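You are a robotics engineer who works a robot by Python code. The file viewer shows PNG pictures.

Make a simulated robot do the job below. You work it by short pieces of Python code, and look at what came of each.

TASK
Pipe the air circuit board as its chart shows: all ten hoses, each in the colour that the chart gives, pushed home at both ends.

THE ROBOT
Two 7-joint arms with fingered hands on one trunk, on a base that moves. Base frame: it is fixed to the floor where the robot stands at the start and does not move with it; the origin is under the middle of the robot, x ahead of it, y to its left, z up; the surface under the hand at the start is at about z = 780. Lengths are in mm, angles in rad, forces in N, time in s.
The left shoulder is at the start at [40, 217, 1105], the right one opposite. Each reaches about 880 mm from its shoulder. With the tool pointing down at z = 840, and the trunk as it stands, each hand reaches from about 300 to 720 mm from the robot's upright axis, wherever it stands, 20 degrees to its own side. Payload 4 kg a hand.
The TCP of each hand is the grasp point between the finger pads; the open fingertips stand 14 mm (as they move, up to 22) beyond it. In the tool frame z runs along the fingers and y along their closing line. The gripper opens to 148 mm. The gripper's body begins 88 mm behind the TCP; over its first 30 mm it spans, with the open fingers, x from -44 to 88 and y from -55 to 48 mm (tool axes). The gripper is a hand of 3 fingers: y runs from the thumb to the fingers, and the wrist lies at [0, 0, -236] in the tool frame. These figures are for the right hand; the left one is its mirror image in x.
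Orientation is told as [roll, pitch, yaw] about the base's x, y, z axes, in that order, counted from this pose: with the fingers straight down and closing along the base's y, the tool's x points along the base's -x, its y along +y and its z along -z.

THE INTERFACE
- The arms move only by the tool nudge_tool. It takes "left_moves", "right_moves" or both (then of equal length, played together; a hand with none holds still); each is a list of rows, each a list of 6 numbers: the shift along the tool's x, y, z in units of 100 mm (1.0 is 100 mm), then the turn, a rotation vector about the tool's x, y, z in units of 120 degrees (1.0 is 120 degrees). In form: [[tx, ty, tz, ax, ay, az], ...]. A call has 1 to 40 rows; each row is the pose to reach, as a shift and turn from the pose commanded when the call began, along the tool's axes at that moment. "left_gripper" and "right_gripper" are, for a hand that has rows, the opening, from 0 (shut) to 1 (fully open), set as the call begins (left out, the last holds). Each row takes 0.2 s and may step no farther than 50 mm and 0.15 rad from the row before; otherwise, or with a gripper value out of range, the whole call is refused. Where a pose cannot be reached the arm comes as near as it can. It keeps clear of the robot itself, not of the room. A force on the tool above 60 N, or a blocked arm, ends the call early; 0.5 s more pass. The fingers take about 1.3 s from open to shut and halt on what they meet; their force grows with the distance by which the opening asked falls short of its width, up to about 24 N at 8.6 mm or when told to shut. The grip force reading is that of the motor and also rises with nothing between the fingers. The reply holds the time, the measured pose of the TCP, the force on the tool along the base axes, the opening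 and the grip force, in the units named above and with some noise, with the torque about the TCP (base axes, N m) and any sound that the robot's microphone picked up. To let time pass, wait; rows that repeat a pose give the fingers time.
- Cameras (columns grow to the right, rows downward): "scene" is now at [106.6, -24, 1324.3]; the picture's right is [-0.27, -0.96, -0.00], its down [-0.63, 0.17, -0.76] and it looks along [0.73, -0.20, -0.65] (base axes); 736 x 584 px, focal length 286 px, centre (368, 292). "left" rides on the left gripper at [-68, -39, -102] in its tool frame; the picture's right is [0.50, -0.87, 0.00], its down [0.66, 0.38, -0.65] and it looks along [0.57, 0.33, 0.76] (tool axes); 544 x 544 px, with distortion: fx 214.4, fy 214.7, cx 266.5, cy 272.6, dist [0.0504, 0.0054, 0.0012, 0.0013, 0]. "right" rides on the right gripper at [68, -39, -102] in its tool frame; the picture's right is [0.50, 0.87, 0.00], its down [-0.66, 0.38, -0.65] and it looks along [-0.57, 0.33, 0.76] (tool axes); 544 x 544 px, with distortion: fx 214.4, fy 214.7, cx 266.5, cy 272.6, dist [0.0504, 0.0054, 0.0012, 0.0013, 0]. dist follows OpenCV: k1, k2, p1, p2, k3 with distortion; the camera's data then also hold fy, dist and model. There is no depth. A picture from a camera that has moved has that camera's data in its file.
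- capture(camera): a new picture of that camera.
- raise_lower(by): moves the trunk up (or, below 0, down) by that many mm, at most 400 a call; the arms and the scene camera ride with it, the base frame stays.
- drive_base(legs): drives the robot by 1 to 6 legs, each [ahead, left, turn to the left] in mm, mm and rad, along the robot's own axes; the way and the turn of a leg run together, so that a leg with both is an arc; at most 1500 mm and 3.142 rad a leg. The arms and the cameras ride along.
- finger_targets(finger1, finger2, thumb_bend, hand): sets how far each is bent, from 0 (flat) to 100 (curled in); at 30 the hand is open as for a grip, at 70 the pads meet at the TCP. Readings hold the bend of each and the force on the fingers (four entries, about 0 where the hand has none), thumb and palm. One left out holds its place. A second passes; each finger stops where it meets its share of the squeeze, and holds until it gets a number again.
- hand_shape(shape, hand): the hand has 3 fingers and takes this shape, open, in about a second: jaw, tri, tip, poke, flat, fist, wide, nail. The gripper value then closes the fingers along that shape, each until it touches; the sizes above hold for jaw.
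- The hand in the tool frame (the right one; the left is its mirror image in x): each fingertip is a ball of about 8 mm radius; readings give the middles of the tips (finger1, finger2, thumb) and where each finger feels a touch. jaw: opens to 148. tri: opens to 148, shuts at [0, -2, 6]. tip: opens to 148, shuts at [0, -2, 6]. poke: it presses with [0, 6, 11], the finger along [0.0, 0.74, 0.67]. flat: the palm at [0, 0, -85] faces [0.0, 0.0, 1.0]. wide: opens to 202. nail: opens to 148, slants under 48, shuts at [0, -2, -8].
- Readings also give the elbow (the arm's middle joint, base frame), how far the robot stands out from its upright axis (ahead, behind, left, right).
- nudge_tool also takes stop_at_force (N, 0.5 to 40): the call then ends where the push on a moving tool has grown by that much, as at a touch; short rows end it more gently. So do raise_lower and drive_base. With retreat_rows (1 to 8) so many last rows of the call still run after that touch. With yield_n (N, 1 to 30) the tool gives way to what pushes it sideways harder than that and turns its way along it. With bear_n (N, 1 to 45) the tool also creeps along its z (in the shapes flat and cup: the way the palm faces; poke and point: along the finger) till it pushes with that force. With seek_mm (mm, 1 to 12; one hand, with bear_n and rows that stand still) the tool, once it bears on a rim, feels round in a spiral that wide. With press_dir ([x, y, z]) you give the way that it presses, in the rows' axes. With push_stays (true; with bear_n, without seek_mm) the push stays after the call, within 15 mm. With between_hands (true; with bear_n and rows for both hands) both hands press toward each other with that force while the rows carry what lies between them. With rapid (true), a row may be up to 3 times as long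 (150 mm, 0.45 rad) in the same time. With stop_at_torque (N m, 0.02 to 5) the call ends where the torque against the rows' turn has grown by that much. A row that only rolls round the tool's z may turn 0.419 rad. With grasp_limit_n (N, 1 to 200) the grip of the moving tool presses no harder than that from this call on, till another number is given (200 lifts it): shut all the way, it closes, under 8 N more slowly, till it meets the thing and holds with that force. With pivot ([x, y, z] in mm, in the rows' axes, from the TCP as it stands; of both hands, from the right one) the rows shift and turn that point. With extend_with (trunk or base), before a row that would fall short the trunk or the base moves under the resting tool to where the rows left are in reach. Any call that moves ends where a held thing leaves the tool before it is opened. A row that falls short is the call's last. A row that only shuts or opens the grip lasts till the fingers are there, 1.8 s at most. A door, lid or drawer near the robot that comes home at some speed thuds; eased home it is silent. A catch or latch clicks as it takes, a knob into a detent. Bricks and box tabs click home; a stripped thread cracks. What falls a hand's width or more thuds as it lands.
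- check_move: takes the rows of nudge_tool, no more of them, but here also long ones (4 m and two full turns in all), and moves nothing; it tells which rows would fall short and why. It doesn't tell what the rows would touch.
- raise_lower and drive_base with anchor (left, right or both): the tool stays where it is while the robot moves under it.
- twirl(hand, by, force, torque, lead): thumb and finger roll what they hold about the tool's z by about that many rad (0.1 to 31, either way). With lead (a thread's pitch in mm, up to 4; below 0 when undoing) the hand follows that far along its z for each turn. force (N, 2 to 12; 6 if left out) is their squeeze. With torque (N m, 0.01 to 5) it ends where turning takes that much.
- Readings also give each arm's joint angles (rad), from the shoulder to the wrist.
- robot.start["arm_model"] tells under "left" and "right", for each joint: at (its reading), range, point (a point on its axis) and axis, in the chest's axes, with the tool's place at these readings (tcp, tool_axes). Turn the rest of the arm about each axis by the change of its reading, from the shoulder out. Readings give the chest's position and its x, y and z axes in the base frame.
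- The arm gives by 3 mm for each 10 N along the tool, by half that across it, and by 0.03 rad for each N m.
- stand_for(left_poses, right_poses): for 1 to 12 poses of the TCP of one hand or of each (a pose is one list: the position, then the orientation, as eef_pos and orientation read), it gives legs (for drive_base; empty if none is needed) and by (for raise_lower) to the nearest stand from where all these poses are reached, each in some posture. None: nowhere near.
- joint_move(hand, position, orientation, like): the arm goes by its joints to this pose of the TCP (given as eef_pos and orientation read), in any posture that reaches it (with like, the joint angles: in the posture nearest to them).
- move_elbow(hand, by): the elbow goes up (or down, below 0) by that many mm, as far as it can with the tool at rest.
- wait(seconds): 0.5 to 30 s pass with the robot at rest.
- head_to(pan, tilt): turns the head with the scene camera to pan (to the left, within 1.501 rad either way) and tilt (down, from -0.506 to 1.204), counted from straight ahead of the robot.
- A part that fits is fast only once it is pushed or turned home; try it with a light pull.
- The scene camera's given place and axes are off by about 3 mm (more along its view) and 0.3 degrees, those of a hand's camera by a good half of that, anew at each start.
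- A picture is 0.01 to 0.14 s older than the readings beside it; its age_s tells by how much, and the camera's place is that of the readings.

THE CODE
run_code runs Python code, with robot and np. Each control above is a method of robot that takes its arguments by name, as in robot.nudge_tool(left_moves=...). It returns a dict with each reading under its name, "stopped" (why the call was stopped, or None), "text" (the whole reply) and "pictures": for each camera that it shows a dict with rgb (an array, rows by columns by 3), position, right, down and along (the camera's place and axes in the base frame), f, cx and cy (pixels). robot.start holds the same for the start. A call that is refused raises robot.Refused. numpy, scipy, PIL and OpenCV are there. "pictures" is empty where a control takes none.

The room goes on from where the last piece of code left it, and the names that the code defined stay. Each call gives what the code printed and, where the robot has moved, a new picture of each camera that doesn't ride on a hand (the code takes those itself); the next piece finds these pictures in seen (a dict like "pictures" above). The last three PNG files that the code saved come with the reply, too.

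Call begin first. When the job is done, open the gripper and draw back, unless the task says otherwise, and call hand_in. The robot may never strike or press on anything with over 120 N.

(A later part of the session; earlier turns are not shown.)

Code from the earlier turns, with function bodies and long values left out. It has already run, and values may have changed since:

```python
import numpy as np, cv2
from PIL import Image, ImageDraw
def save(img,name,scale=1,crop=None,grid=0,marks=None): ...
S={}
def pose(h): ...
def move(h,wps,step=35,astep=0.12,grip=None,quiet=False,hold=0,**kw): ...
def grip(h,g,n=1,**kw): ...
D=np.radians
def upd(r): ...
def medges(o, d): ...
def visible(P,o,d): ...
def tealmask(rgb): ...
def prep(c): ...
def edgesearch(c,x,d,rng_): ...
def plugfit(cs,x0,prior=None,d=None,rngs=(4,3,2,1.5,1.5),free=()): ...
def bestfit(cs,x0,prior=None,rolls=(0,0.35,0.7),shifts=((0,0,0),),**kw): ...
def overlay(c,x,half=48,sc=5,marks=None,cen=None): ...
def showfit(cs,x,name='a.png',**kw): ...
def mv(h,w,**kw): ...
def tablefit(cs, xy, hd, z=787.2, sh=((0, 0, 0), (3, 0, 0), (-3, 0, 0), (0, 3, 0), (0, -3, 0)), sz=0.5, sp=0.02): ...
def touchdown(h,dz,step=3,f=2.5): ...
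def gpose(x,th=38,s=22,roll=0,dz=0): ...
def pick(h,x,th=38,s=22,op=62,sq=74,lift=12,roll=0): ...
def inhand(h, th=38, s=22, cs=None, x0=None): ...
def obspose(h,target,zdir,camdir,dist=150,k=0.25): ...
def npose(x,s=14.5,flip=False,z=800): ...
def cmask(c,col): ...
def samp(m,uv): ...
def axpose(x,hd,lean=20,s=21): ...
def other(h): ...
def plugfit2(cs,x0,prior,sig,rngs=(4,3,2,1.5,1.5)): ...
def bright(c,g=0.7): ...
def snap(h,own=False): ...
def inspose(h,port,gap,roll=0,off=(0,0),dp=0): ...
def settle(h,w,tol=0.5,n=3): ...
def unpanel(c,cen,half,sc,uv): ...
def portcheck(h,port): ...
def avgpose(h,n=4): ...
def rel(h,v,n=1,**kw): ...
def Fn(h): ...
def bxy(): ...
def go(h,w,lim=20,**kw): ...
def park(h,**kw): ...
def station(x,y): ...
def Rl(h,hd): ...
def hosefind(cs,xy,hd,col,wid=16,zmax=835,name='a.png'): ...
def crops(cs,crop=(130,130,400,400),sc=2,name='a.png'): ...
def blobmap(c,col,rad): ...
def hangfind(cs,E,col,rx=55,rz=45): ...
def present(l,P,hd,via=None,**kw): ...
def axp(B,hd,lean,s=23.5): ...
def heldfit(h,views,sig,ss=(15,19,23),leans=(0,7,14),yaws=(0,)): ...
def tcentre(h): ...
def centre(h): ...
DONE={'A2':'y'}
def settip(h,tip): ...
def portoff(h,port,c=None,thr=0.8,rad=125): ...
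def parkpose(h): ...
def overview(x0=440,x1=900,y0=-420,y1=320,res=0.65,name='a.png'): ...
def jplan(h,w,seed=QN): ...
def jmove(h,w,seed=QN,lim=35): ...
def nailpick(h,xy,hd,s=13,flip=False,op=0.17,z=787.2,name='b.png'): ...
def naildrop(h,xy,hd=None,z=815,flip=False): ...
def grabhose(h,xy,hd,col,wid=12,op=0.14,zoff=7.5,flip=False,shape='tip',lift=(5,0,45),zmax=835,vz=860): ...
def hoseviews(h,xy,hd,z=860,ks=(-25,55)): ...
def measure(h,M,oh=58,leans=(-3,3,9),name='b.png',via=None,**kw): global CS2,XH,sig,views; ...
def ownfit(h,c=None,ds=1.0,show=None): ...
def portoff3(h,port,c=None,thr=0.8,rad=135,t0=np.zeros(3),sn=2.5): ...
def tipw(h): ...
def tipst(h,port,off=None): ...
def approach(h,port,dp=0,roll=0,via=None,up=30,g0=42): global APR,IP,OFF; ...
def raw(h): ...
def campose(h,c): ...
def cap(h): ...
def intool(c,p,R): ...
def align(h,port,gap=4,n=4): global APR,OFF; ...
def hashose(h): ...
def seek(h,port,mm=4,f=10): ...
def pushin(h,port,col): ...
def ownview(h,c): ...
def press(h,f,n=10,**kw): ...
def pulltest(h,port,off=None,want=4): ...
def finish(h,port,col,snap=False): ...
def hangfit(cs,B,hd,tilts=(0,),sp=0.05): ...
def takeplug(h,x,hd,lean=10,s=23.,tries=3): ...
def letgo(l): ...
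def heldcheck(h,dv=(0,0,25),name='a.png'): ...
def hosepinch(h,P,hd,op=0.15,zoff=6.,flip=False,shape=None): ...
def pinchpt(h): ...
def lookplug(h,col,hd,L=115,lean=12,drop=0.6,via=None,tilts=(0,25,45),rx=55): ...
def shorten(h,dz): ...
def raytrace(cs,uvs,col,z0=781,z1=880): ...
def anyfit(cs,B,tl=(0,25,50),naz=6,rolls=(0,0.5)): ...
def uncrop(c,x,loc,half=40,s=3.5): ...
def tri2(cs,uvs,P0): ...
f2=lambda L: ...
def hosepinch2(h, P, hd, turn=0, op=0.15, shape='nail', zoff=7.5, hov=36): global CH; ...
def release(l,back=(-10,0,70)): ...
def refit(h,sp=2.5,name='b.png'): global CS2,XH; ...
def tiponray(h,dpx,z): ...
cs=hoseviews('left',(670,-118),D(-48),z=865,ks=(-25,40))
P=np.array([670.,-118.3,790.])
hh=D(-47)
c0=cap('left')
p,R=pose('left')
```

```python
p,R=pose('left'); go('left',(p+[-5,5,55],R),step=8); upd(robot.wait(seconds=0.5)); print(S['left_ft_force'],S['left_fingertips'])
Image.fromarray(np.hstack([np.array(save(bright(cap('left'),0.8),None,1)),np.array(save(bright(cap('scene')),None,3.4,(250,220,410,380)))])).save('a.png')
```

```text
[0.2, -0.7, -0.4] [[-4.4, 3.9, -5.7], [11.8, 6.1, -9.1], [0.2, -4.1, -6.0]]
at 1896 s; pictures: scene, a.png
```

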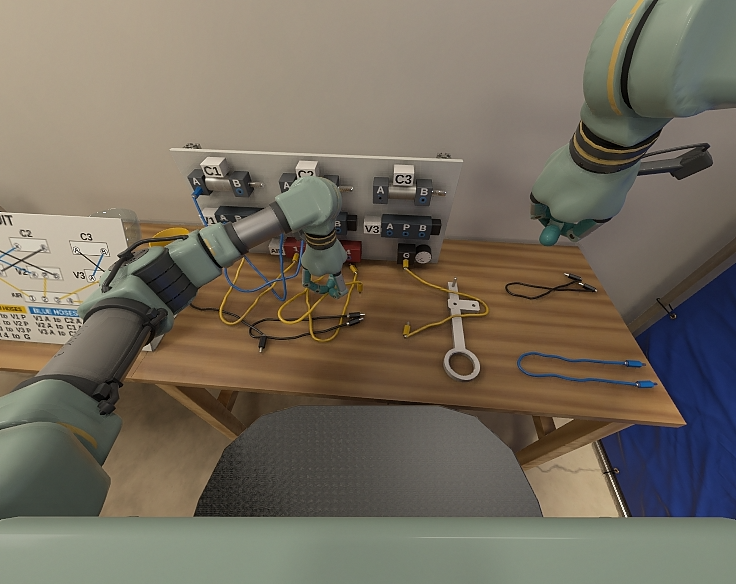

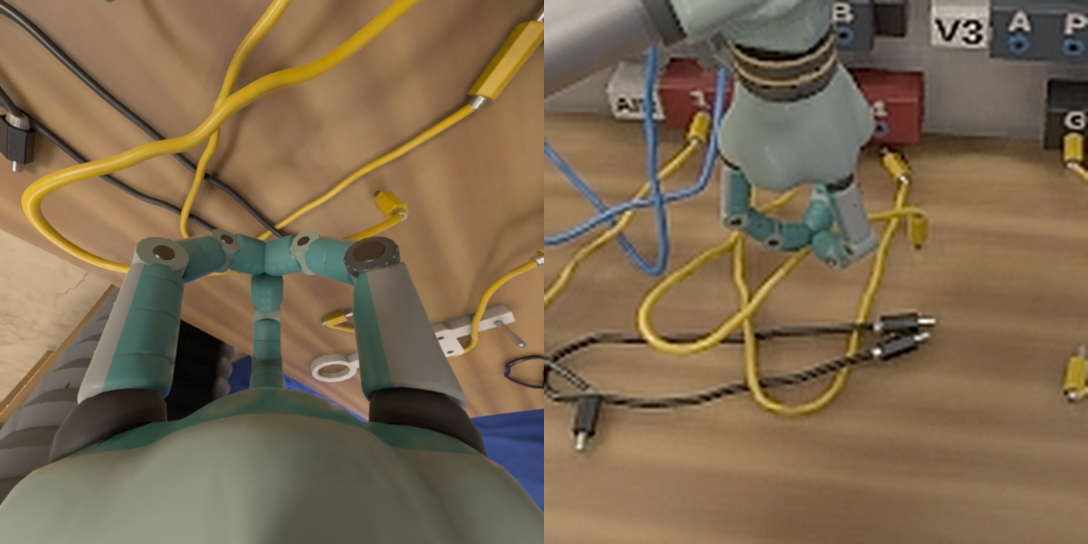

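```python
go('left',(np.array([650,-120,945.]),Rl('left',D(-148))),step=10,astep=0.08); upd(robot.wait(seconds=1.5))
x,hd=lookplug('right','y',D(-88),L=115,lean=12,drop=0.55,rx=55)
print(x[:3],np.degrees(x[3:]))
```

```text
blob [ 658.78 -218.7   873.65] 0.72
hang [ 658.92 -218.04  864.71] [ 0.    0.01 -1.  ] tilt 1 0.71
rel [  6.33 -94.39 -78.25] hd -86
[ 658.92 -218.04  864.71] [-109.64  -90.76  -30.74]
at 1907 s; pictures: scene, a.png
```

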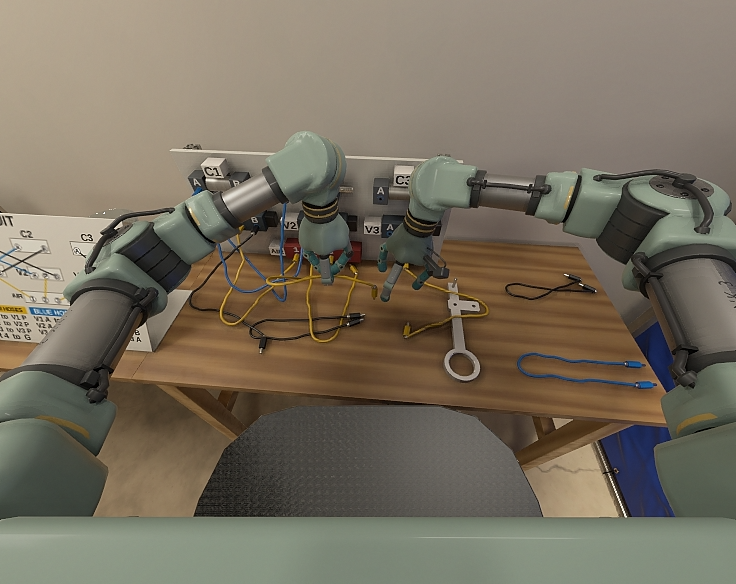

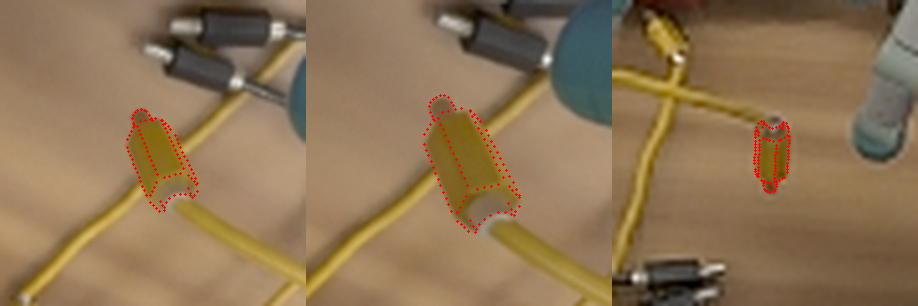

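```python
def release(l,back=(-10,0,70),op=0.33):
    grip(l,op,n=4)
    p,R=pose(l); b=np.array(back,float); r=move(l,[(p+b*[0.3,0.3,0.55],R),(p+b,R)],step=12,stop_at_force=3,quiet=True)
    if r['stopped'] and 'held thing' in r['text']: r=move(l,[(p+b,R)],step=12,stop_at_force=3,quiet=True)
    if r['stopped']: raise RuntimeError('caught on release')
takeplug('right',x,hd,lean=14,s=23)
release('left',(-10,50,70)); cl=cap('left')
p,R=pose('left'); go('left',(p+[-20,40,20],Rl('left',D(-95))))
Image.fromarray(np.hstack([np.array(Image.open('a.png')),cv2.resize(np.array(save(bright(cl,0.8),None,1)),(280,280))])).save('a.png')
station(100,-230)
measure('right',(690,-230,930),oh=50,leans=(0,6,12))
```

```text
refit [ 0.2   0.17 -0.91] 0.69
recentre [ 0.65  1.87 -0.01] 0.68
w 11.0 [20.2, 20.1] centre [0.69 1.6  4.5 ] 7.1
base [ 100.4 -229. ] 0.004 
top [(np.float64(0.62), [0.0, -0.0, 39.8]), (np.float64(0.62), [0.3, 0.2, 40.2]), (np.float64(0.6), [-0.6, -0.5, 40.0])]
held: s 23.7 yaw -0.4 pitch 2.3 score 0.62 shifts [-0.69 -0.2   0.25 -0.89  0.2   0.01] tip [ 0.37  0.3  40.23]
left [1.737, 0.766, -2.334, 1.918, 2.239, 0.375, -0.054]
at 1950 s; pictures: scene, a.png, b.png
```

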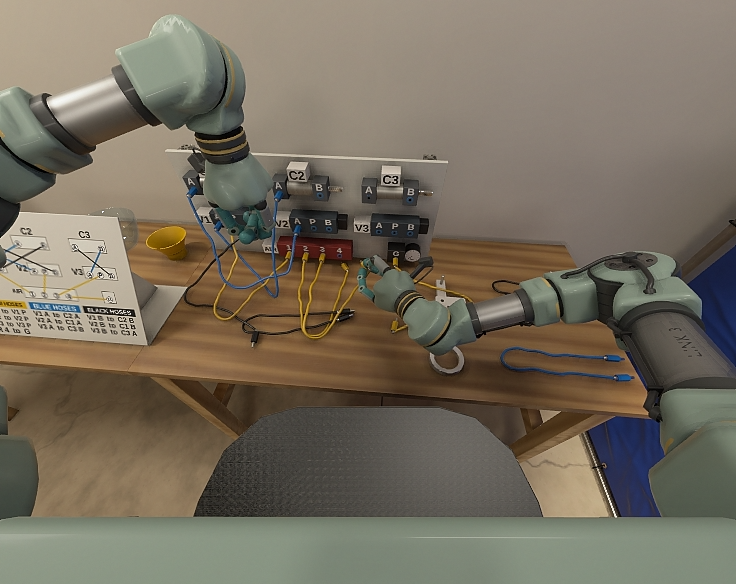

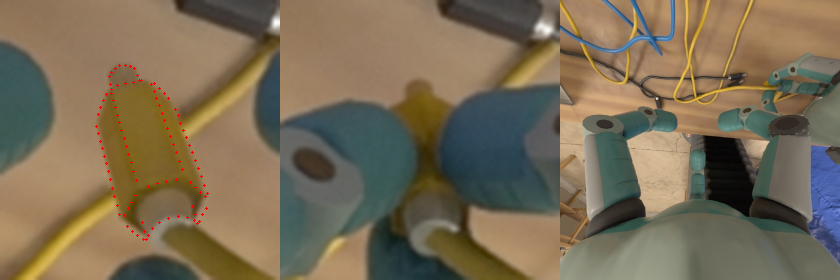

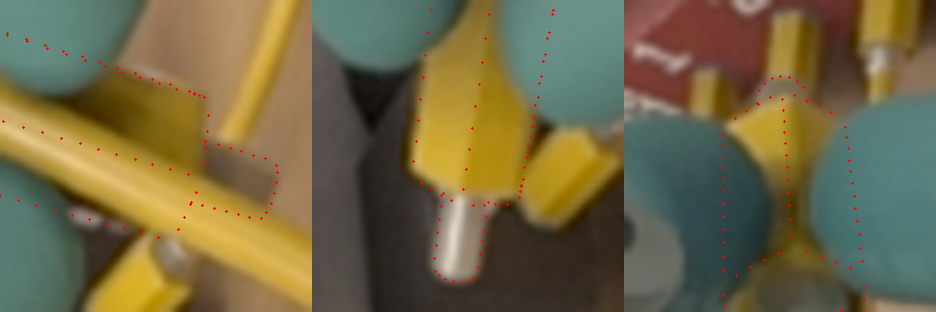

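```python
shorten('right',0.7)
station(125,-230)
approach('right','V3P',dp=0,up=10)
ok=pushin('right','V3P','y'); print(ok,DONE)
```

```text
tip [ 0.7   0.11 39.53]
base [ 124.9 -231. ] -0.007 
off3 n,l,z [-0.43  0.16 -0.5 ] ['V3P', 'V3B', 'C3B'] res 0.18
off3 n,l,z [-0.27  0.29 -0.38] ['V3B', 'C3B'] res 0.17
  err n,l,z [ 0.37 -0.78  0.75]
off3 n,l,z [-0.28  0.34 -0.42] ['V3B', 'C3B'] res 0.17
  err n,l,z [ 0.47 -0.72  0.82]
off3 n,l,z [-0.33 -0.13 -0.82] ['V3B', 'C3B'] res 0.17
  err n,l,z [ 0.01  0.75 -0.35]
off3 n,l,z [-0.47 -0.9  -0.18] ['V3B', 'C3B'] res 0.15
  err n,l,z [-0.09  0.06  0.17]
tip depth 6.6 lat 0.6 z -1.3 F [-1.7  0.1  0.5]
press 19 heard: snap tip depth 13.2 lat 1.2 z -0.4 F [-13.6  -1.    2.1]
press 21  tip depth 13.4 lat 1.4 z -0.3 F [-20.4  -2.4   3.3]
tip depth 14.0 lat 2.7 z -1.4 F [ 3.5 -0.1  1.2]
pull ok True
True {'A2': 'y', 'A1': 'y', 'V1A': 'b', 'V1P': 'y', 'V1B': 'k', 'A3': 'y', 'V2A': 'b', 'C1A': 'b', 'C2A': 'b', 'G': 'y', 'V3P': 'y'}
at 1986 s; pictures: scene, a.png
```

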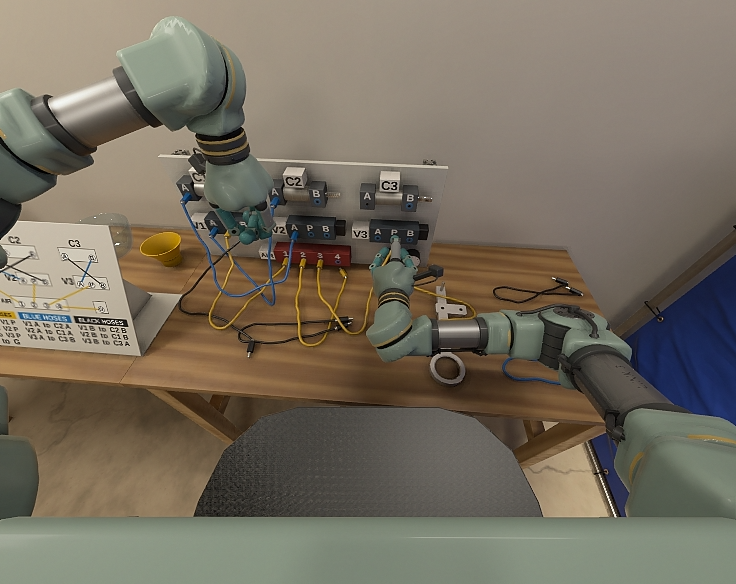

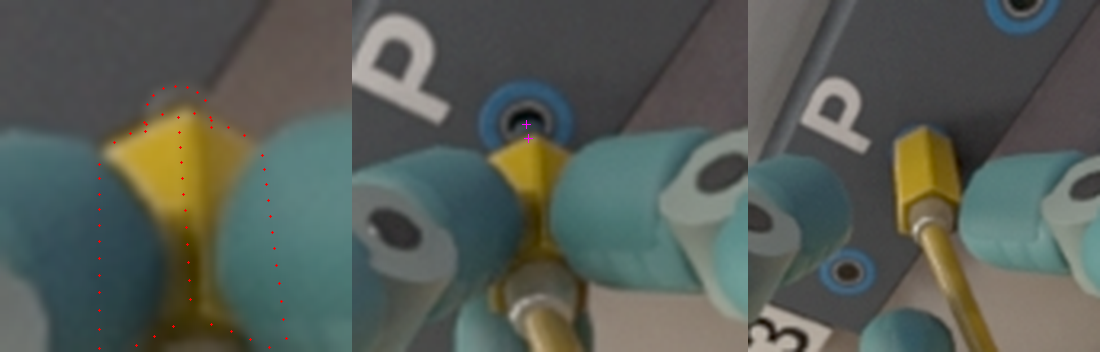

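```python
def clearoff(h,v=(-30,0,60)):
    p,R=pose(h); r=move(h,(p+np.array(v,float),R),step=12,stop_at_force=4,quiet=True)
    if r['stopped']: raise RuntimeError('caught')
    park(h)
clearoff('right',(-30,-20,60)); station(120,-130); park('left')
overview(460,880,-450,200,res=0.6,name='a.png')
print(S['left_joint angles'],S['right_joint angles'],S['chest position'])
```

```text
base [ 118.7 -131.1] 0.002 
[2.157, 0.843, -1.7, 2.248, 2.426, -2.176, -0.422] [2.257, 0.82, -1.826, 2.244, 2.365, -2.044, -0.506] [127.3, -128.5, 1183.1]
at 1998 s; pictures: scene, a.png
```

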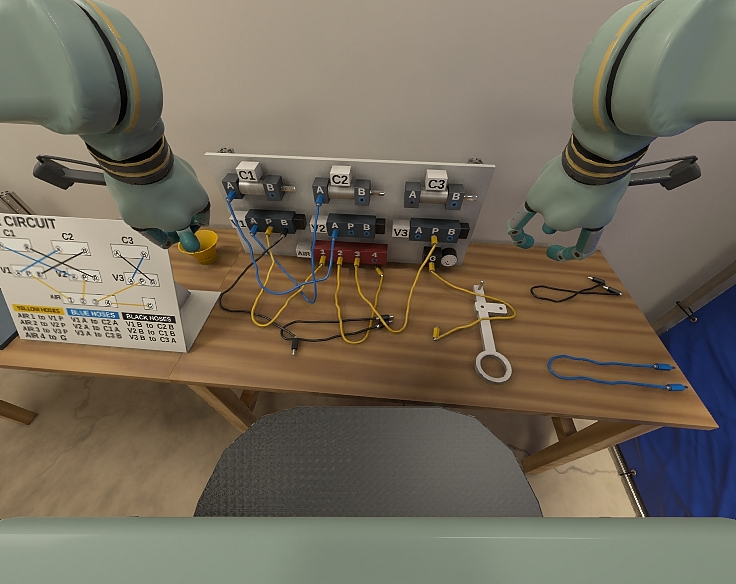

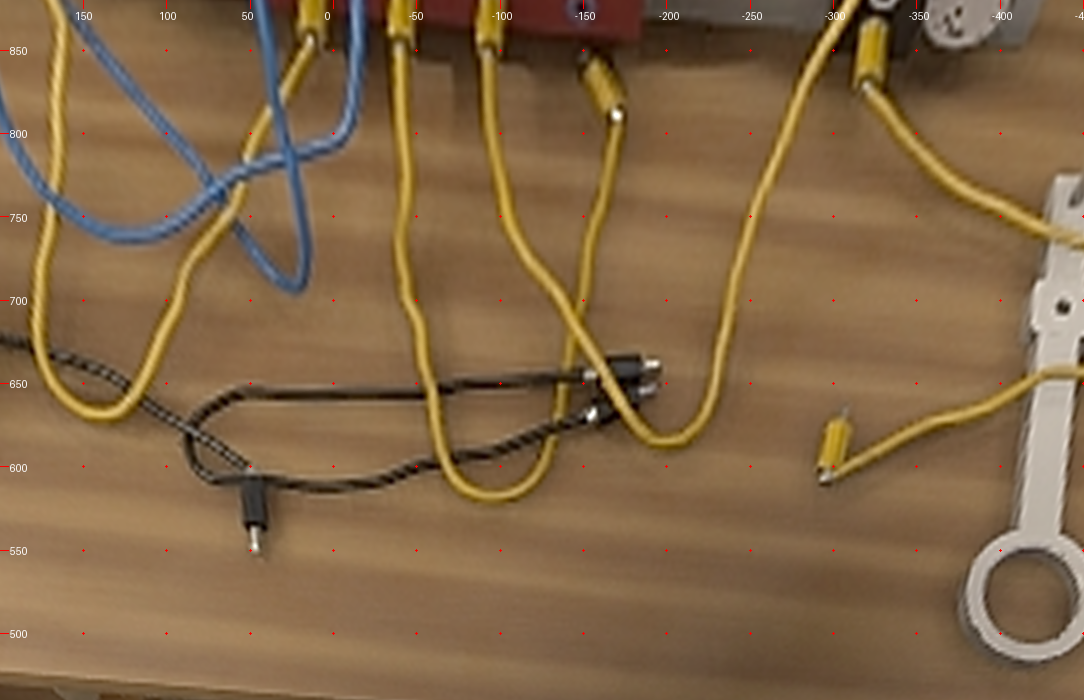

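```python
station(115,-40)
upd(robot.hand_shape(shape='tip',hand='left'))
cs=hoseviews('left',(625,-5),D(-88),z=880,ks=(-35,15))
P,hh=hosefind(cs,(643,-15),D(-88),'k',wid=10,zmax=810,name='b.png')
save(bright(cs[1],0.8),'a.png',1.3)
```

```text
base [115.  -41.4] 0.005 
hose [645.75 -14.9  783.  ] hd -88 slope 0.15 score 0.05
at 2007 s; pictures: scene, b.png, a.png
```

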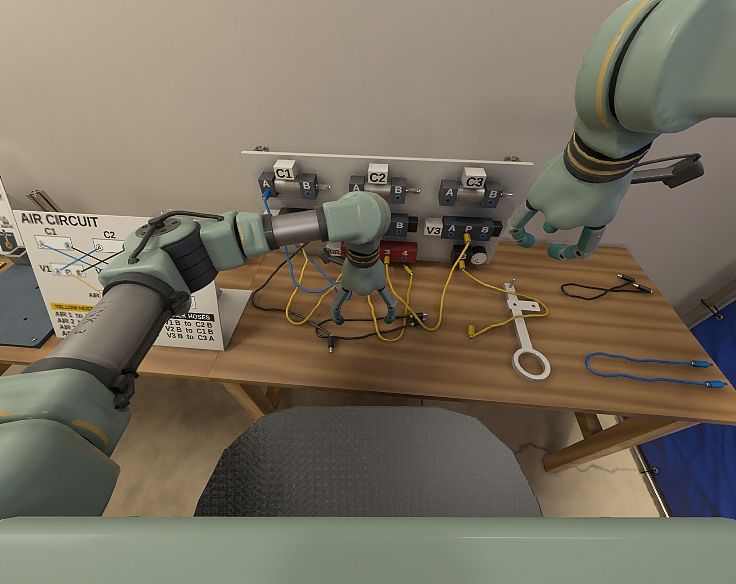

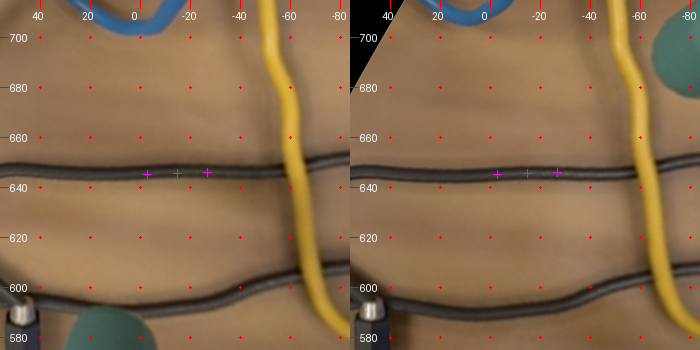

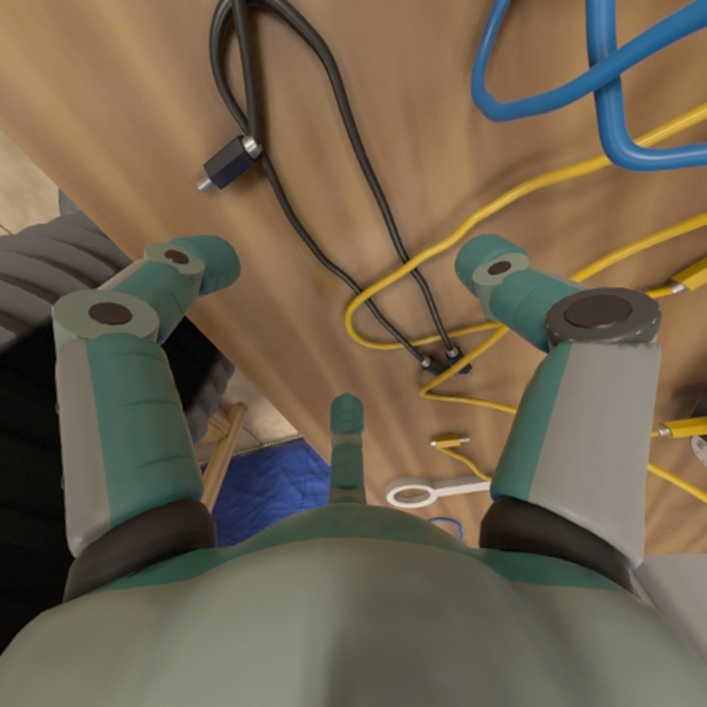

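```python
go('left',(np.array([590,-20,900.]),Rl('left',D(-88))))
hosepinch2('left',np.array([645.7,-13,783.]),D(-88),op=0.16)
p,R=pose('left'); go('left',(p+[-5,10,20],R),step=8); upd(robot.wait(seconds=0.5)); print(S['left_gripper_width'])
ims=[]
for w in [(615,70,830.),(585,140,880.)]:
    go('left',(np.array(w),R),step=8); upd(robot.wait(seconds=0.5)); print(S['left_ft_force'],S['left_gripper_width'])
    ims.append(np.array(save(bright(cap('scene')),None,2.3,(220,220,460,400))))
Image.fromarray(np.hstack(ims)).save('a.png'); save(bright(cap('left'),0.8),'b.png',1.3)
```

```text
nail down [ 2.1 -0.8 -0.6]
w 1.4 12.3 [[-6.9, 5.1, -7.2], [9.0, 6.3, -8.0], [-0.4, -10.3, -6.4]]
1.3
[-0.4, -1.1, 0.1] 0.7
[-0.5, 0.2, 0.1] 0.7
at 2029 s; pictures: scene, a.png, b.png
```

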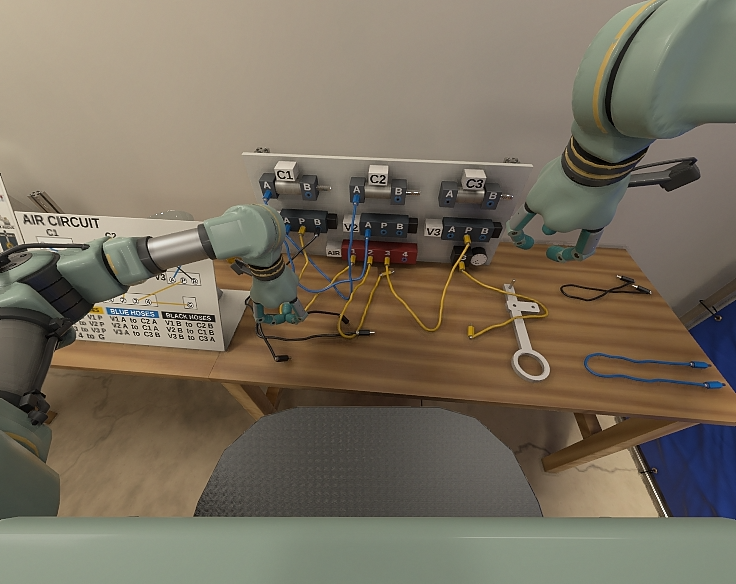

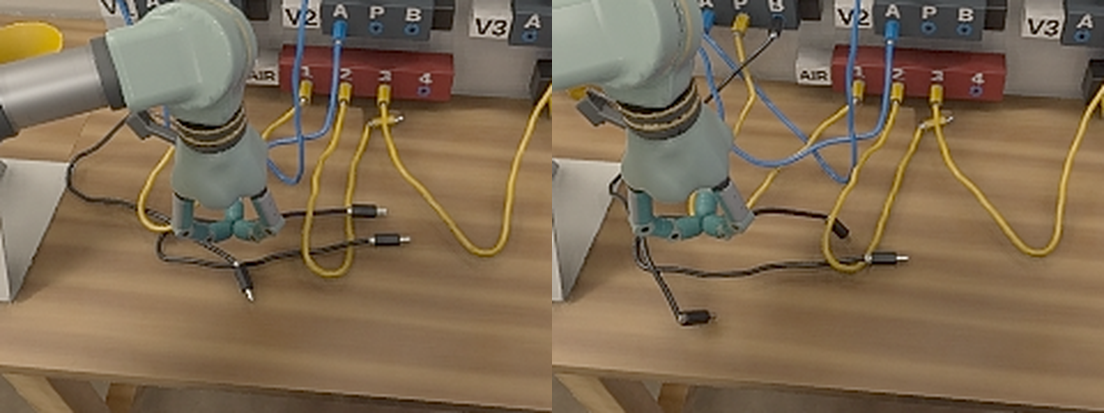

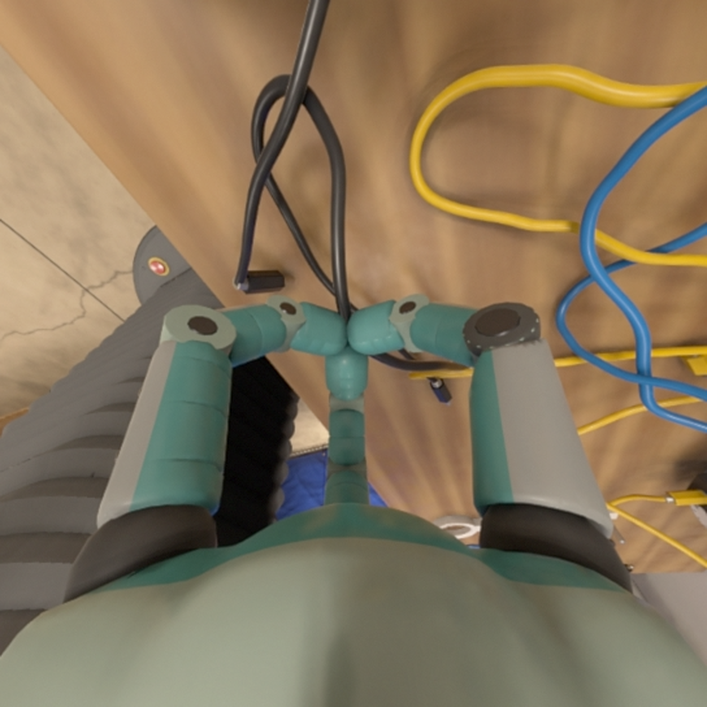

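```python
ims=[]
for w in [(555,185,895.),(550,175,975.)]:
    go('left',(np.array(w),R),step=8); upd(robot.wait(seconds=0.5)); print(S['left_ft_force'],S['left_gripper_width'])
    ims.append(np.array(save(bright(cap('scene')),None,2.3,(200,210,440,400))))
Image.fromarray(np.hstack(ims)).save('a.png'); save(bright(cap('left'),0.8),'b.png',1.3)
```

```text
[0.4, -1.3, 0.1] 0.8
[0.5, -0.3, -0.2] 0.8
at 2036 s; pictures: scene, a.png, b.png
```

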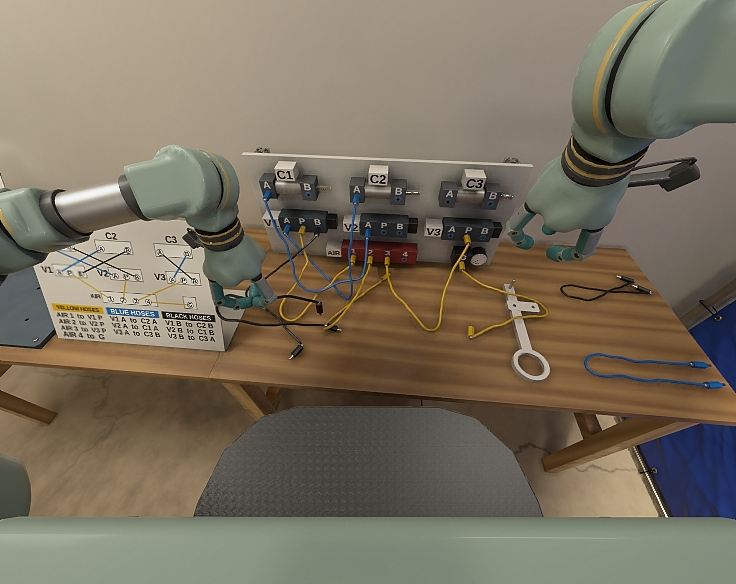

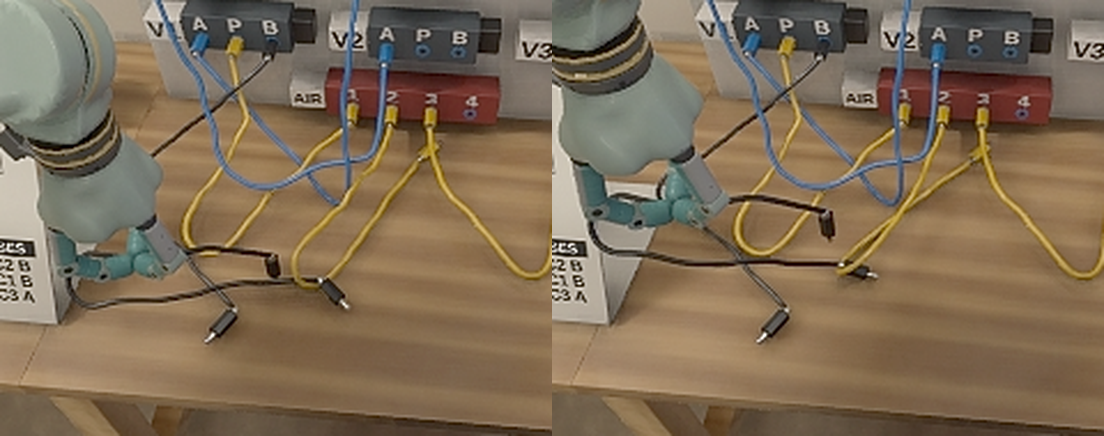

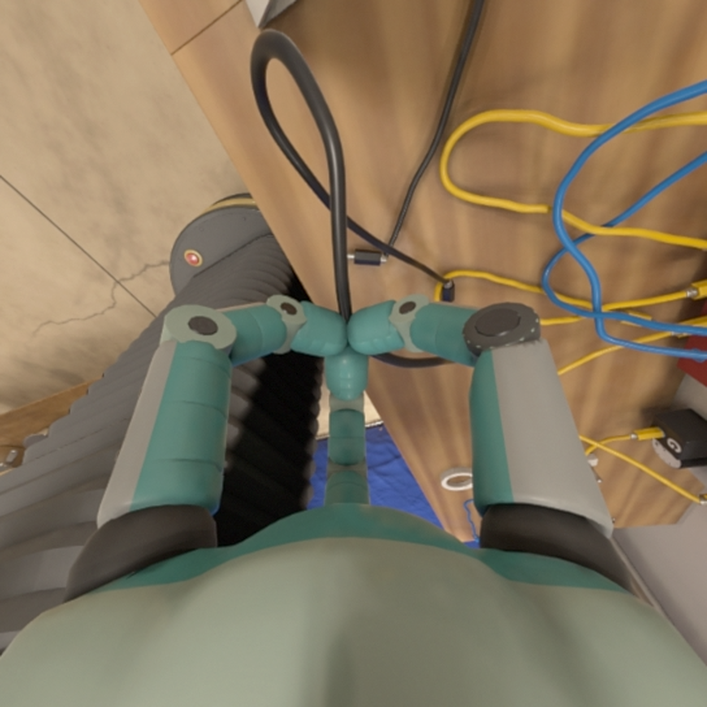

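```python
ims=[]
for w in [(555,150,1040.),(560,130,1110.)]:
    go('left',(np.array(w),R),step=8); upd(robot.wait(seconds=0.7)); print(S['left_ft_force'],S['left_gripper_width'])
    ims.append(np.array(save(bright(cap('scene')),None,2.3,(200,190,440,400))))
Image.fromarray(np.hstack(ims)).save('a.png'); save(bright(cap('left'),0.8),'b.png',1.3)
```

```text
[0.4, -0.1, -0.2] 0.8
[0.1, -1.3, -0.3] 0.8
at 2044 s; pictures: scene, a.png, b.png
```

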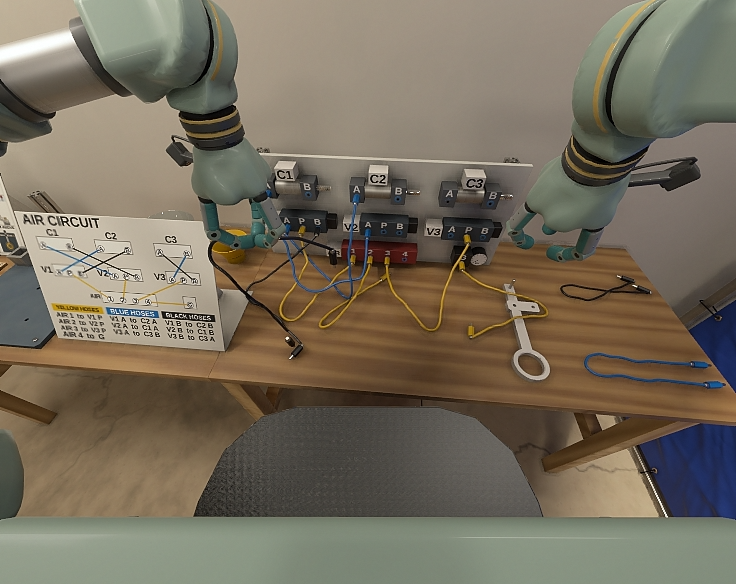

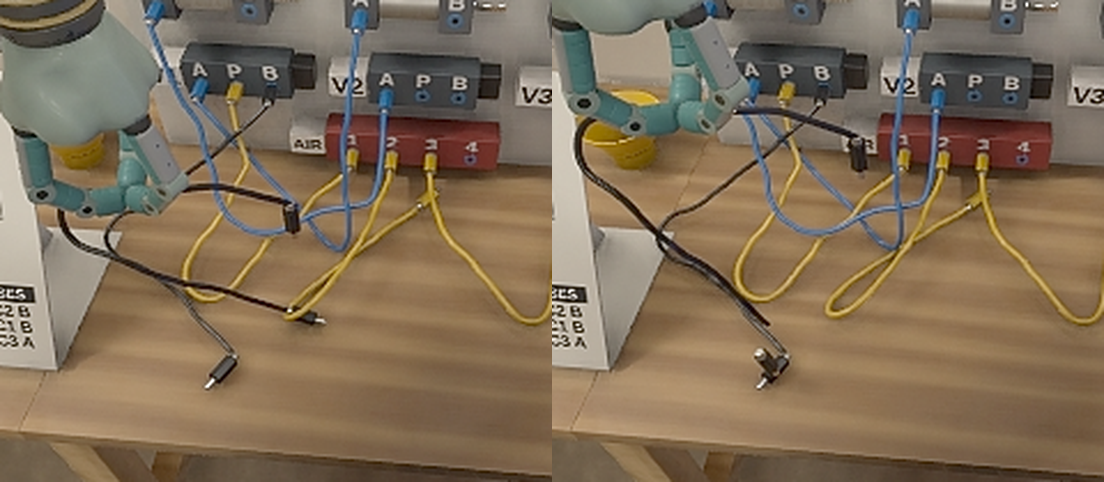

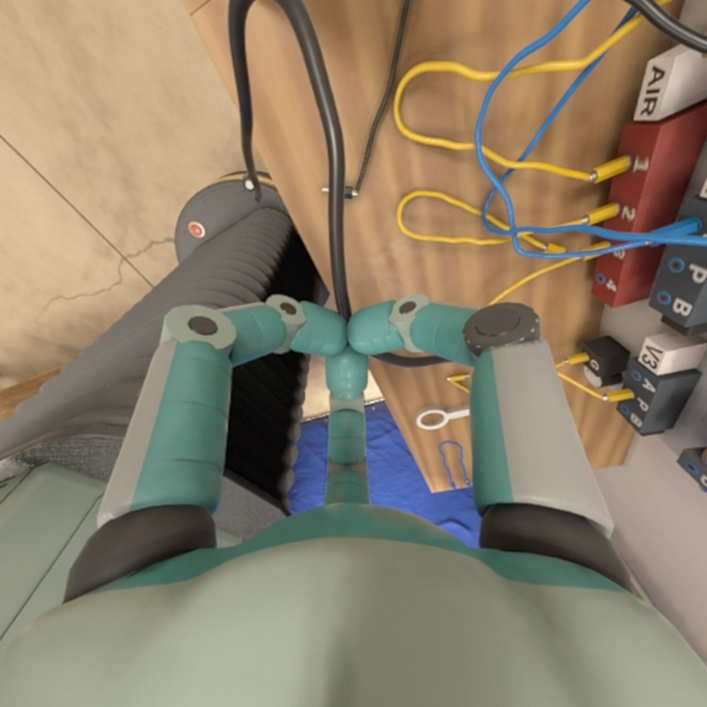

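```python
go('left',(np.array([605,60,1120.]),R),step=8)
station(115,-120)
go('left',(np.array([605,-170,1120.]),R),step=8); upd(robot.wait(seconds=2))
save(bright(cap('scene')),'b.png',2.5,(230,170,530,420)); print(S['left_gripper_width'])
c=cap('left'); save(bright(c,0.8),'a.png',1.3)
```

```text
base [ 114.2 -117.5] -0.007 
0.8
at 2060 s; pictures: scene, b.png, a.png
```

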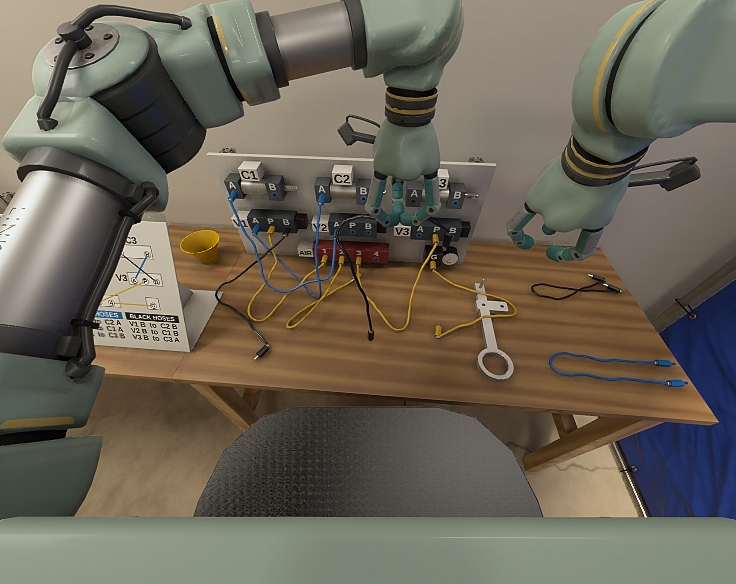

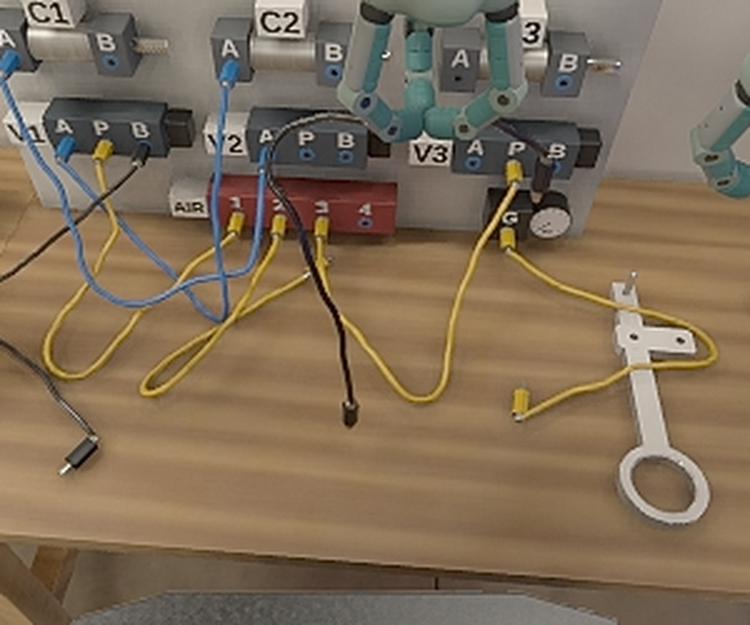

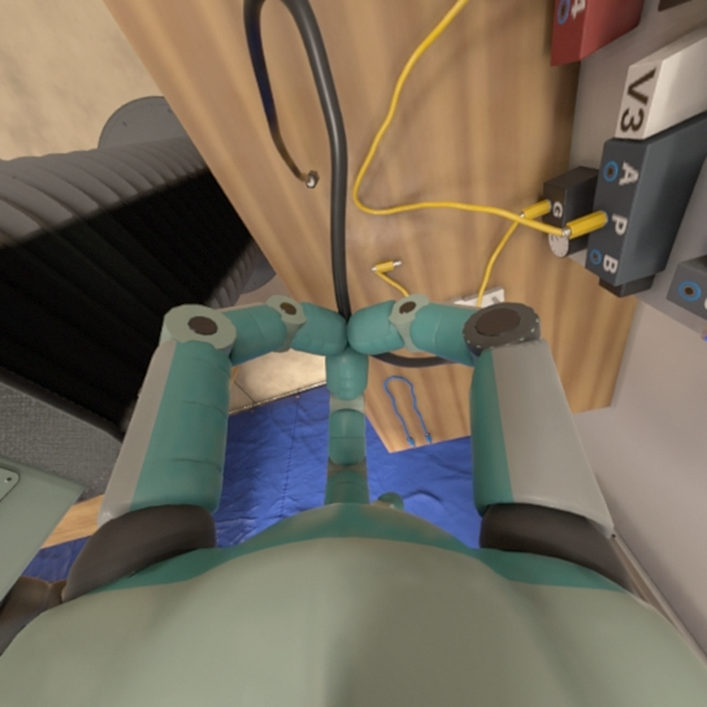

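```python
Q=tri2([cap('scene'),c],[np.array([370,336.]),np.array([240,138.])],np.array([560,-145,850.]))
p,R=pose('left'); off=Q-p; print(off)
top=np.array([525,-190,795.])-off
go('left',[(np.r_[top[:2],p[2]],R),(top,R)],step=8)
go('left',[(np.array([570,-150,950.]),R),(np.array([562,-85,860.]),R),(np.array([560,-70,797.]),R)],step=8)
grip('left',0.3,n=4); p,R=pose('left'); mv('left',(p+[0,0,60],R),step=12)
go('left',(np.array([560,100,1080.]),R))
overview(440,880,-450,250,res=0.65,name='a.png')
```

```text
[ 575.4 -139.8  819.6] [ 4.6 -0.5 -1.7 -2.1]
[ -29.5    31.18 -300.49]
NOT MOVED left {'board': 234, 'chart': 323, 'table': 380, 'tarp': 895, 'wall': 378, 'arm': 16} [0.01 0.  ]
Traceback (most recent call last):
  File "code204", line 4, in <module>
    go('left',[(np.r_[top[:2],p[2]],R),(top,R)],step=8)
    ~~^^^^^^^^^^^^^^^^^^^^^^^^^^^^^^^^^^^^^^^^^^^^^^^^^
RuntimeError: clearance
at 2062 s; pictures: none, as the robot has not moved
```

```python
pr,Rr=pose('right'); go('right',(pr+[-20,-90,0],Rr))
p,R=pose('left'); top=np.array([556,-215,1100.])
go('left',[(np.r_[top[:2],p[2]],R),(top+[0,0,-12],R)],step=8)
go('left',[(np.array([560,-150,950.]),R),(np.array([560,-85,860.]),R),(np.array([560,-70,797.]),R)],step=8)
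grip('left',0.3,n=4); p,R=pose('left'); mv('left',(p+[0,0,60],R),step=12)
go('left',(np.array([560,100,1080.]),R))
overview(440,880,-450,250,res=0.65,name='a.png')
```

```text
at 2084 s; pictures: scene, a.png
```

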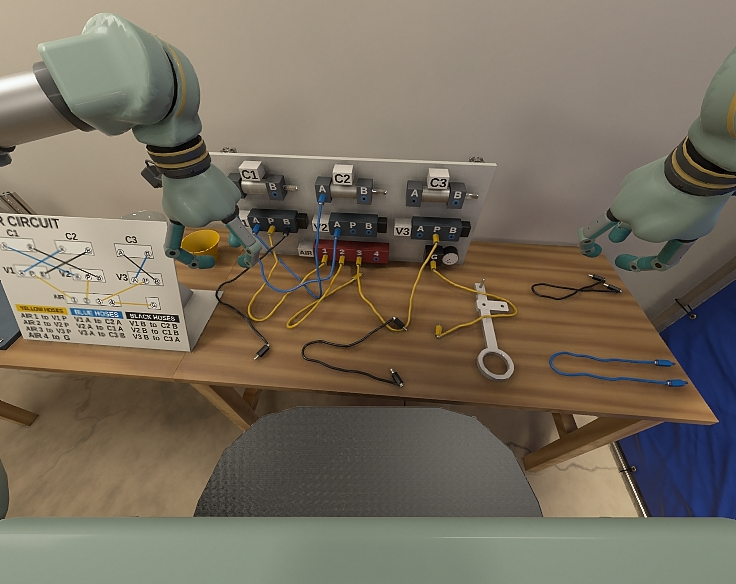

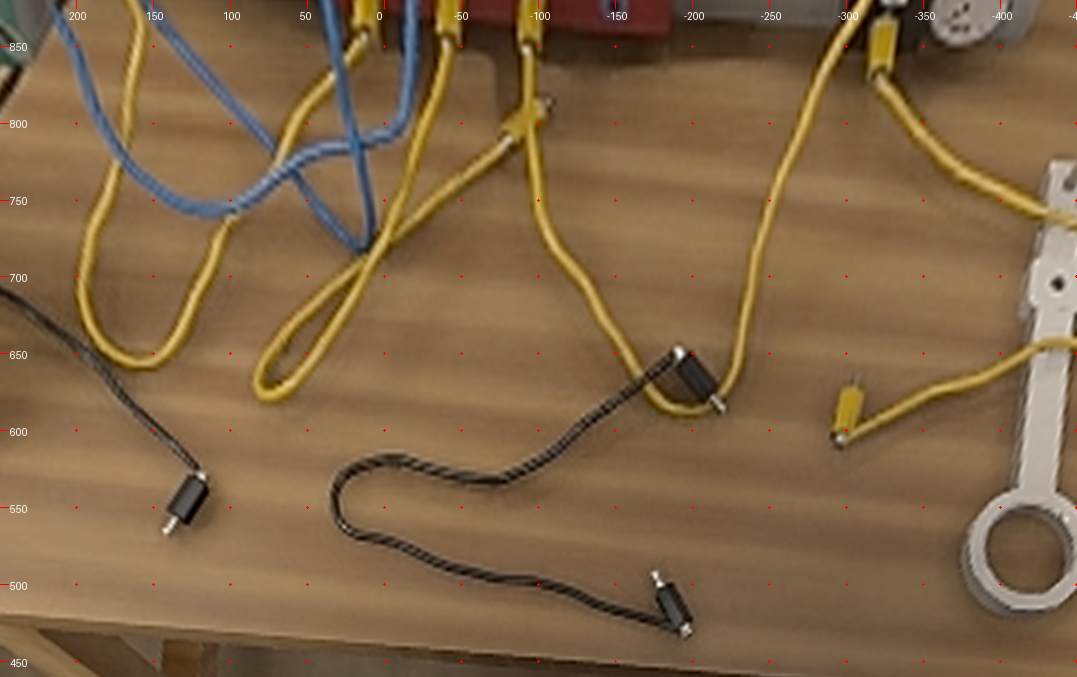

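```python
station(115,-40)
upd(robot.hand_shape(shape='tip',hand='left'))
cs=hoseviews('left',(635,70),D(-60),z=925,ks=(-25,45))
Image.fromarray(np.hstack([np.array(save(bright(c,0.8),None,1.5,(80,40,440,400))) for c in cs])).save('a.png')
```

```text
base [115.8 -42. ] 0.0
at 2091 s; pictures: scene, a.png
```

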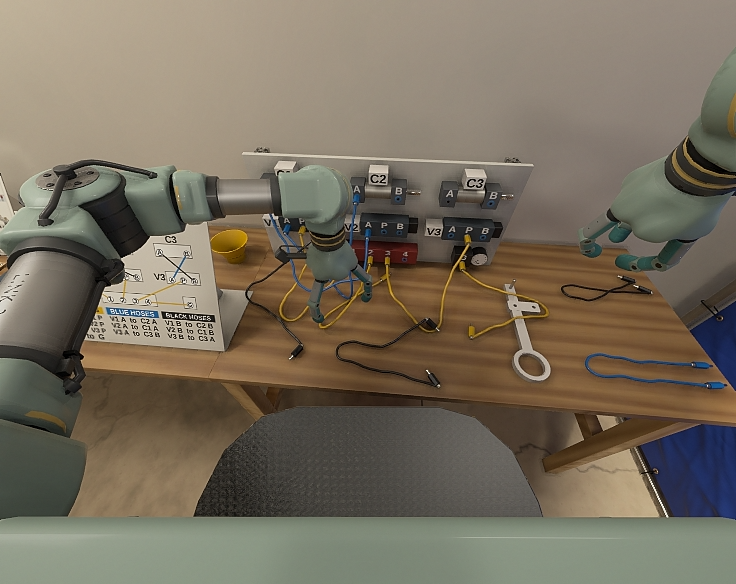

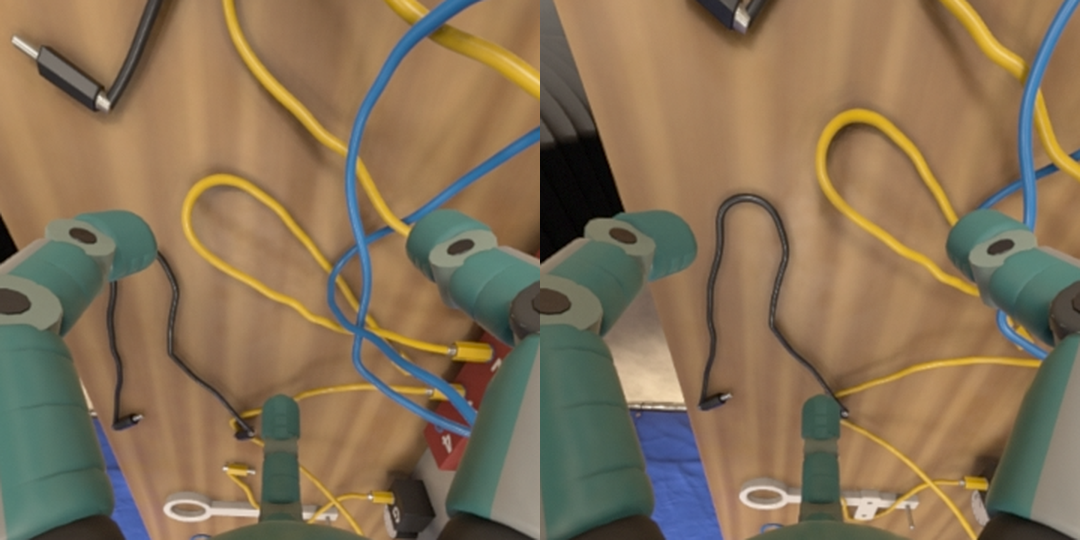

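```python
print('free'); raytrace(cs,f2([(222,181),(255,190),(280,212),(300,235),(322,262)]),'y',775,860)
print('port'); raytrace(cs,f2([(188,210),(200,248),(230,270),(270,293),(300,308)]),'y',775,860)
print('blue'); raytrace(cs,f2([(365,105),(353,170),(358,215),(400,226),(345,258),(333,295)]),'b',790,930)
```

```text
free
[228. 161.] [[635.2, 80.9, 801.8]]
[250. 167.] [[654.9, 71.7, 786.8]]
[267. 181.] [[672.2, 58.0, 789.0]]
[280. 197.] [[687.3, 41.3, 788.8]]
[295. 215.] [[705.9, 19.1, 788.0]]
port
[205. 180.] [[609.9, 63.0, 800.8]]
[213. 205.] [[617.8, 44.0, 817.8]]
[233. 220.] [[637.0, 29.9, 821.8]]
[260. 235.] [[664.7, 12.2, 823.2]]
[280. 245.] [[687.2, -0.8, 823.5]]
blue
[323. 110.] [[714.0, 119.8, 825.5]]
[315. 153.] [[714.5, 90.0, 816.8]]
[319. 183.] [[720.4, 66.6, 822.0]]
[347. 191.] []
[310. 212.] [[707.1, 58.3, 863.5]]
[302. 237.] [[697.7, 52.4, 891.5]]
at 2091 s; pictures: none, as the robot has not moved
```

```python
P,hh=hosefind(cs,(675,54),D(-47),'y',wid=10,zmax=805,name=None)
go('left',(np.array([620,50,930.]),Rl('left',hh)))
hosepinch2('left',P,hh,op=0.17,hov=80)
p,R=pose('left'); go('left',(p+[-10,10,20],R),step=8); upd(robot.wait(seconds=0.5)); print(S['left_gripper_width'])
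ims=[]
for w in [(600,125,870.),(595,120,975.)]:
    go('left',(np.array(w),Rl('left',D(-60))),step=8); upd(robot.wait(seconds=0.5)); print(S['left_ft_force'],S['left_gripper_width'])
    ims.append(np.array(save(bright(cap('scene')),None,2.3,(220,220,460,400))))
Image.fromarray(np.hstack(ims)).save('a.png'); save(bright(cap('left'),0.8),'b.png',1.3)
```

```text
hose [675.37  54.34 786.  ] hd -47 slope 0 score 0.3
nail down [ 1.23  0.6  -0.5 ]
w 2.3 11.5 [[-6.4, 5.2, -7.9], [8.4, 6.0, -8.3], [-0.4, -10.0, -7.0]]
1.6
[0.8, -1.7, 0.0] 1.2
[0.5, -0.7, -2.0] 0.9
at 2115 s; pictures: scene, a.png, b.png
```

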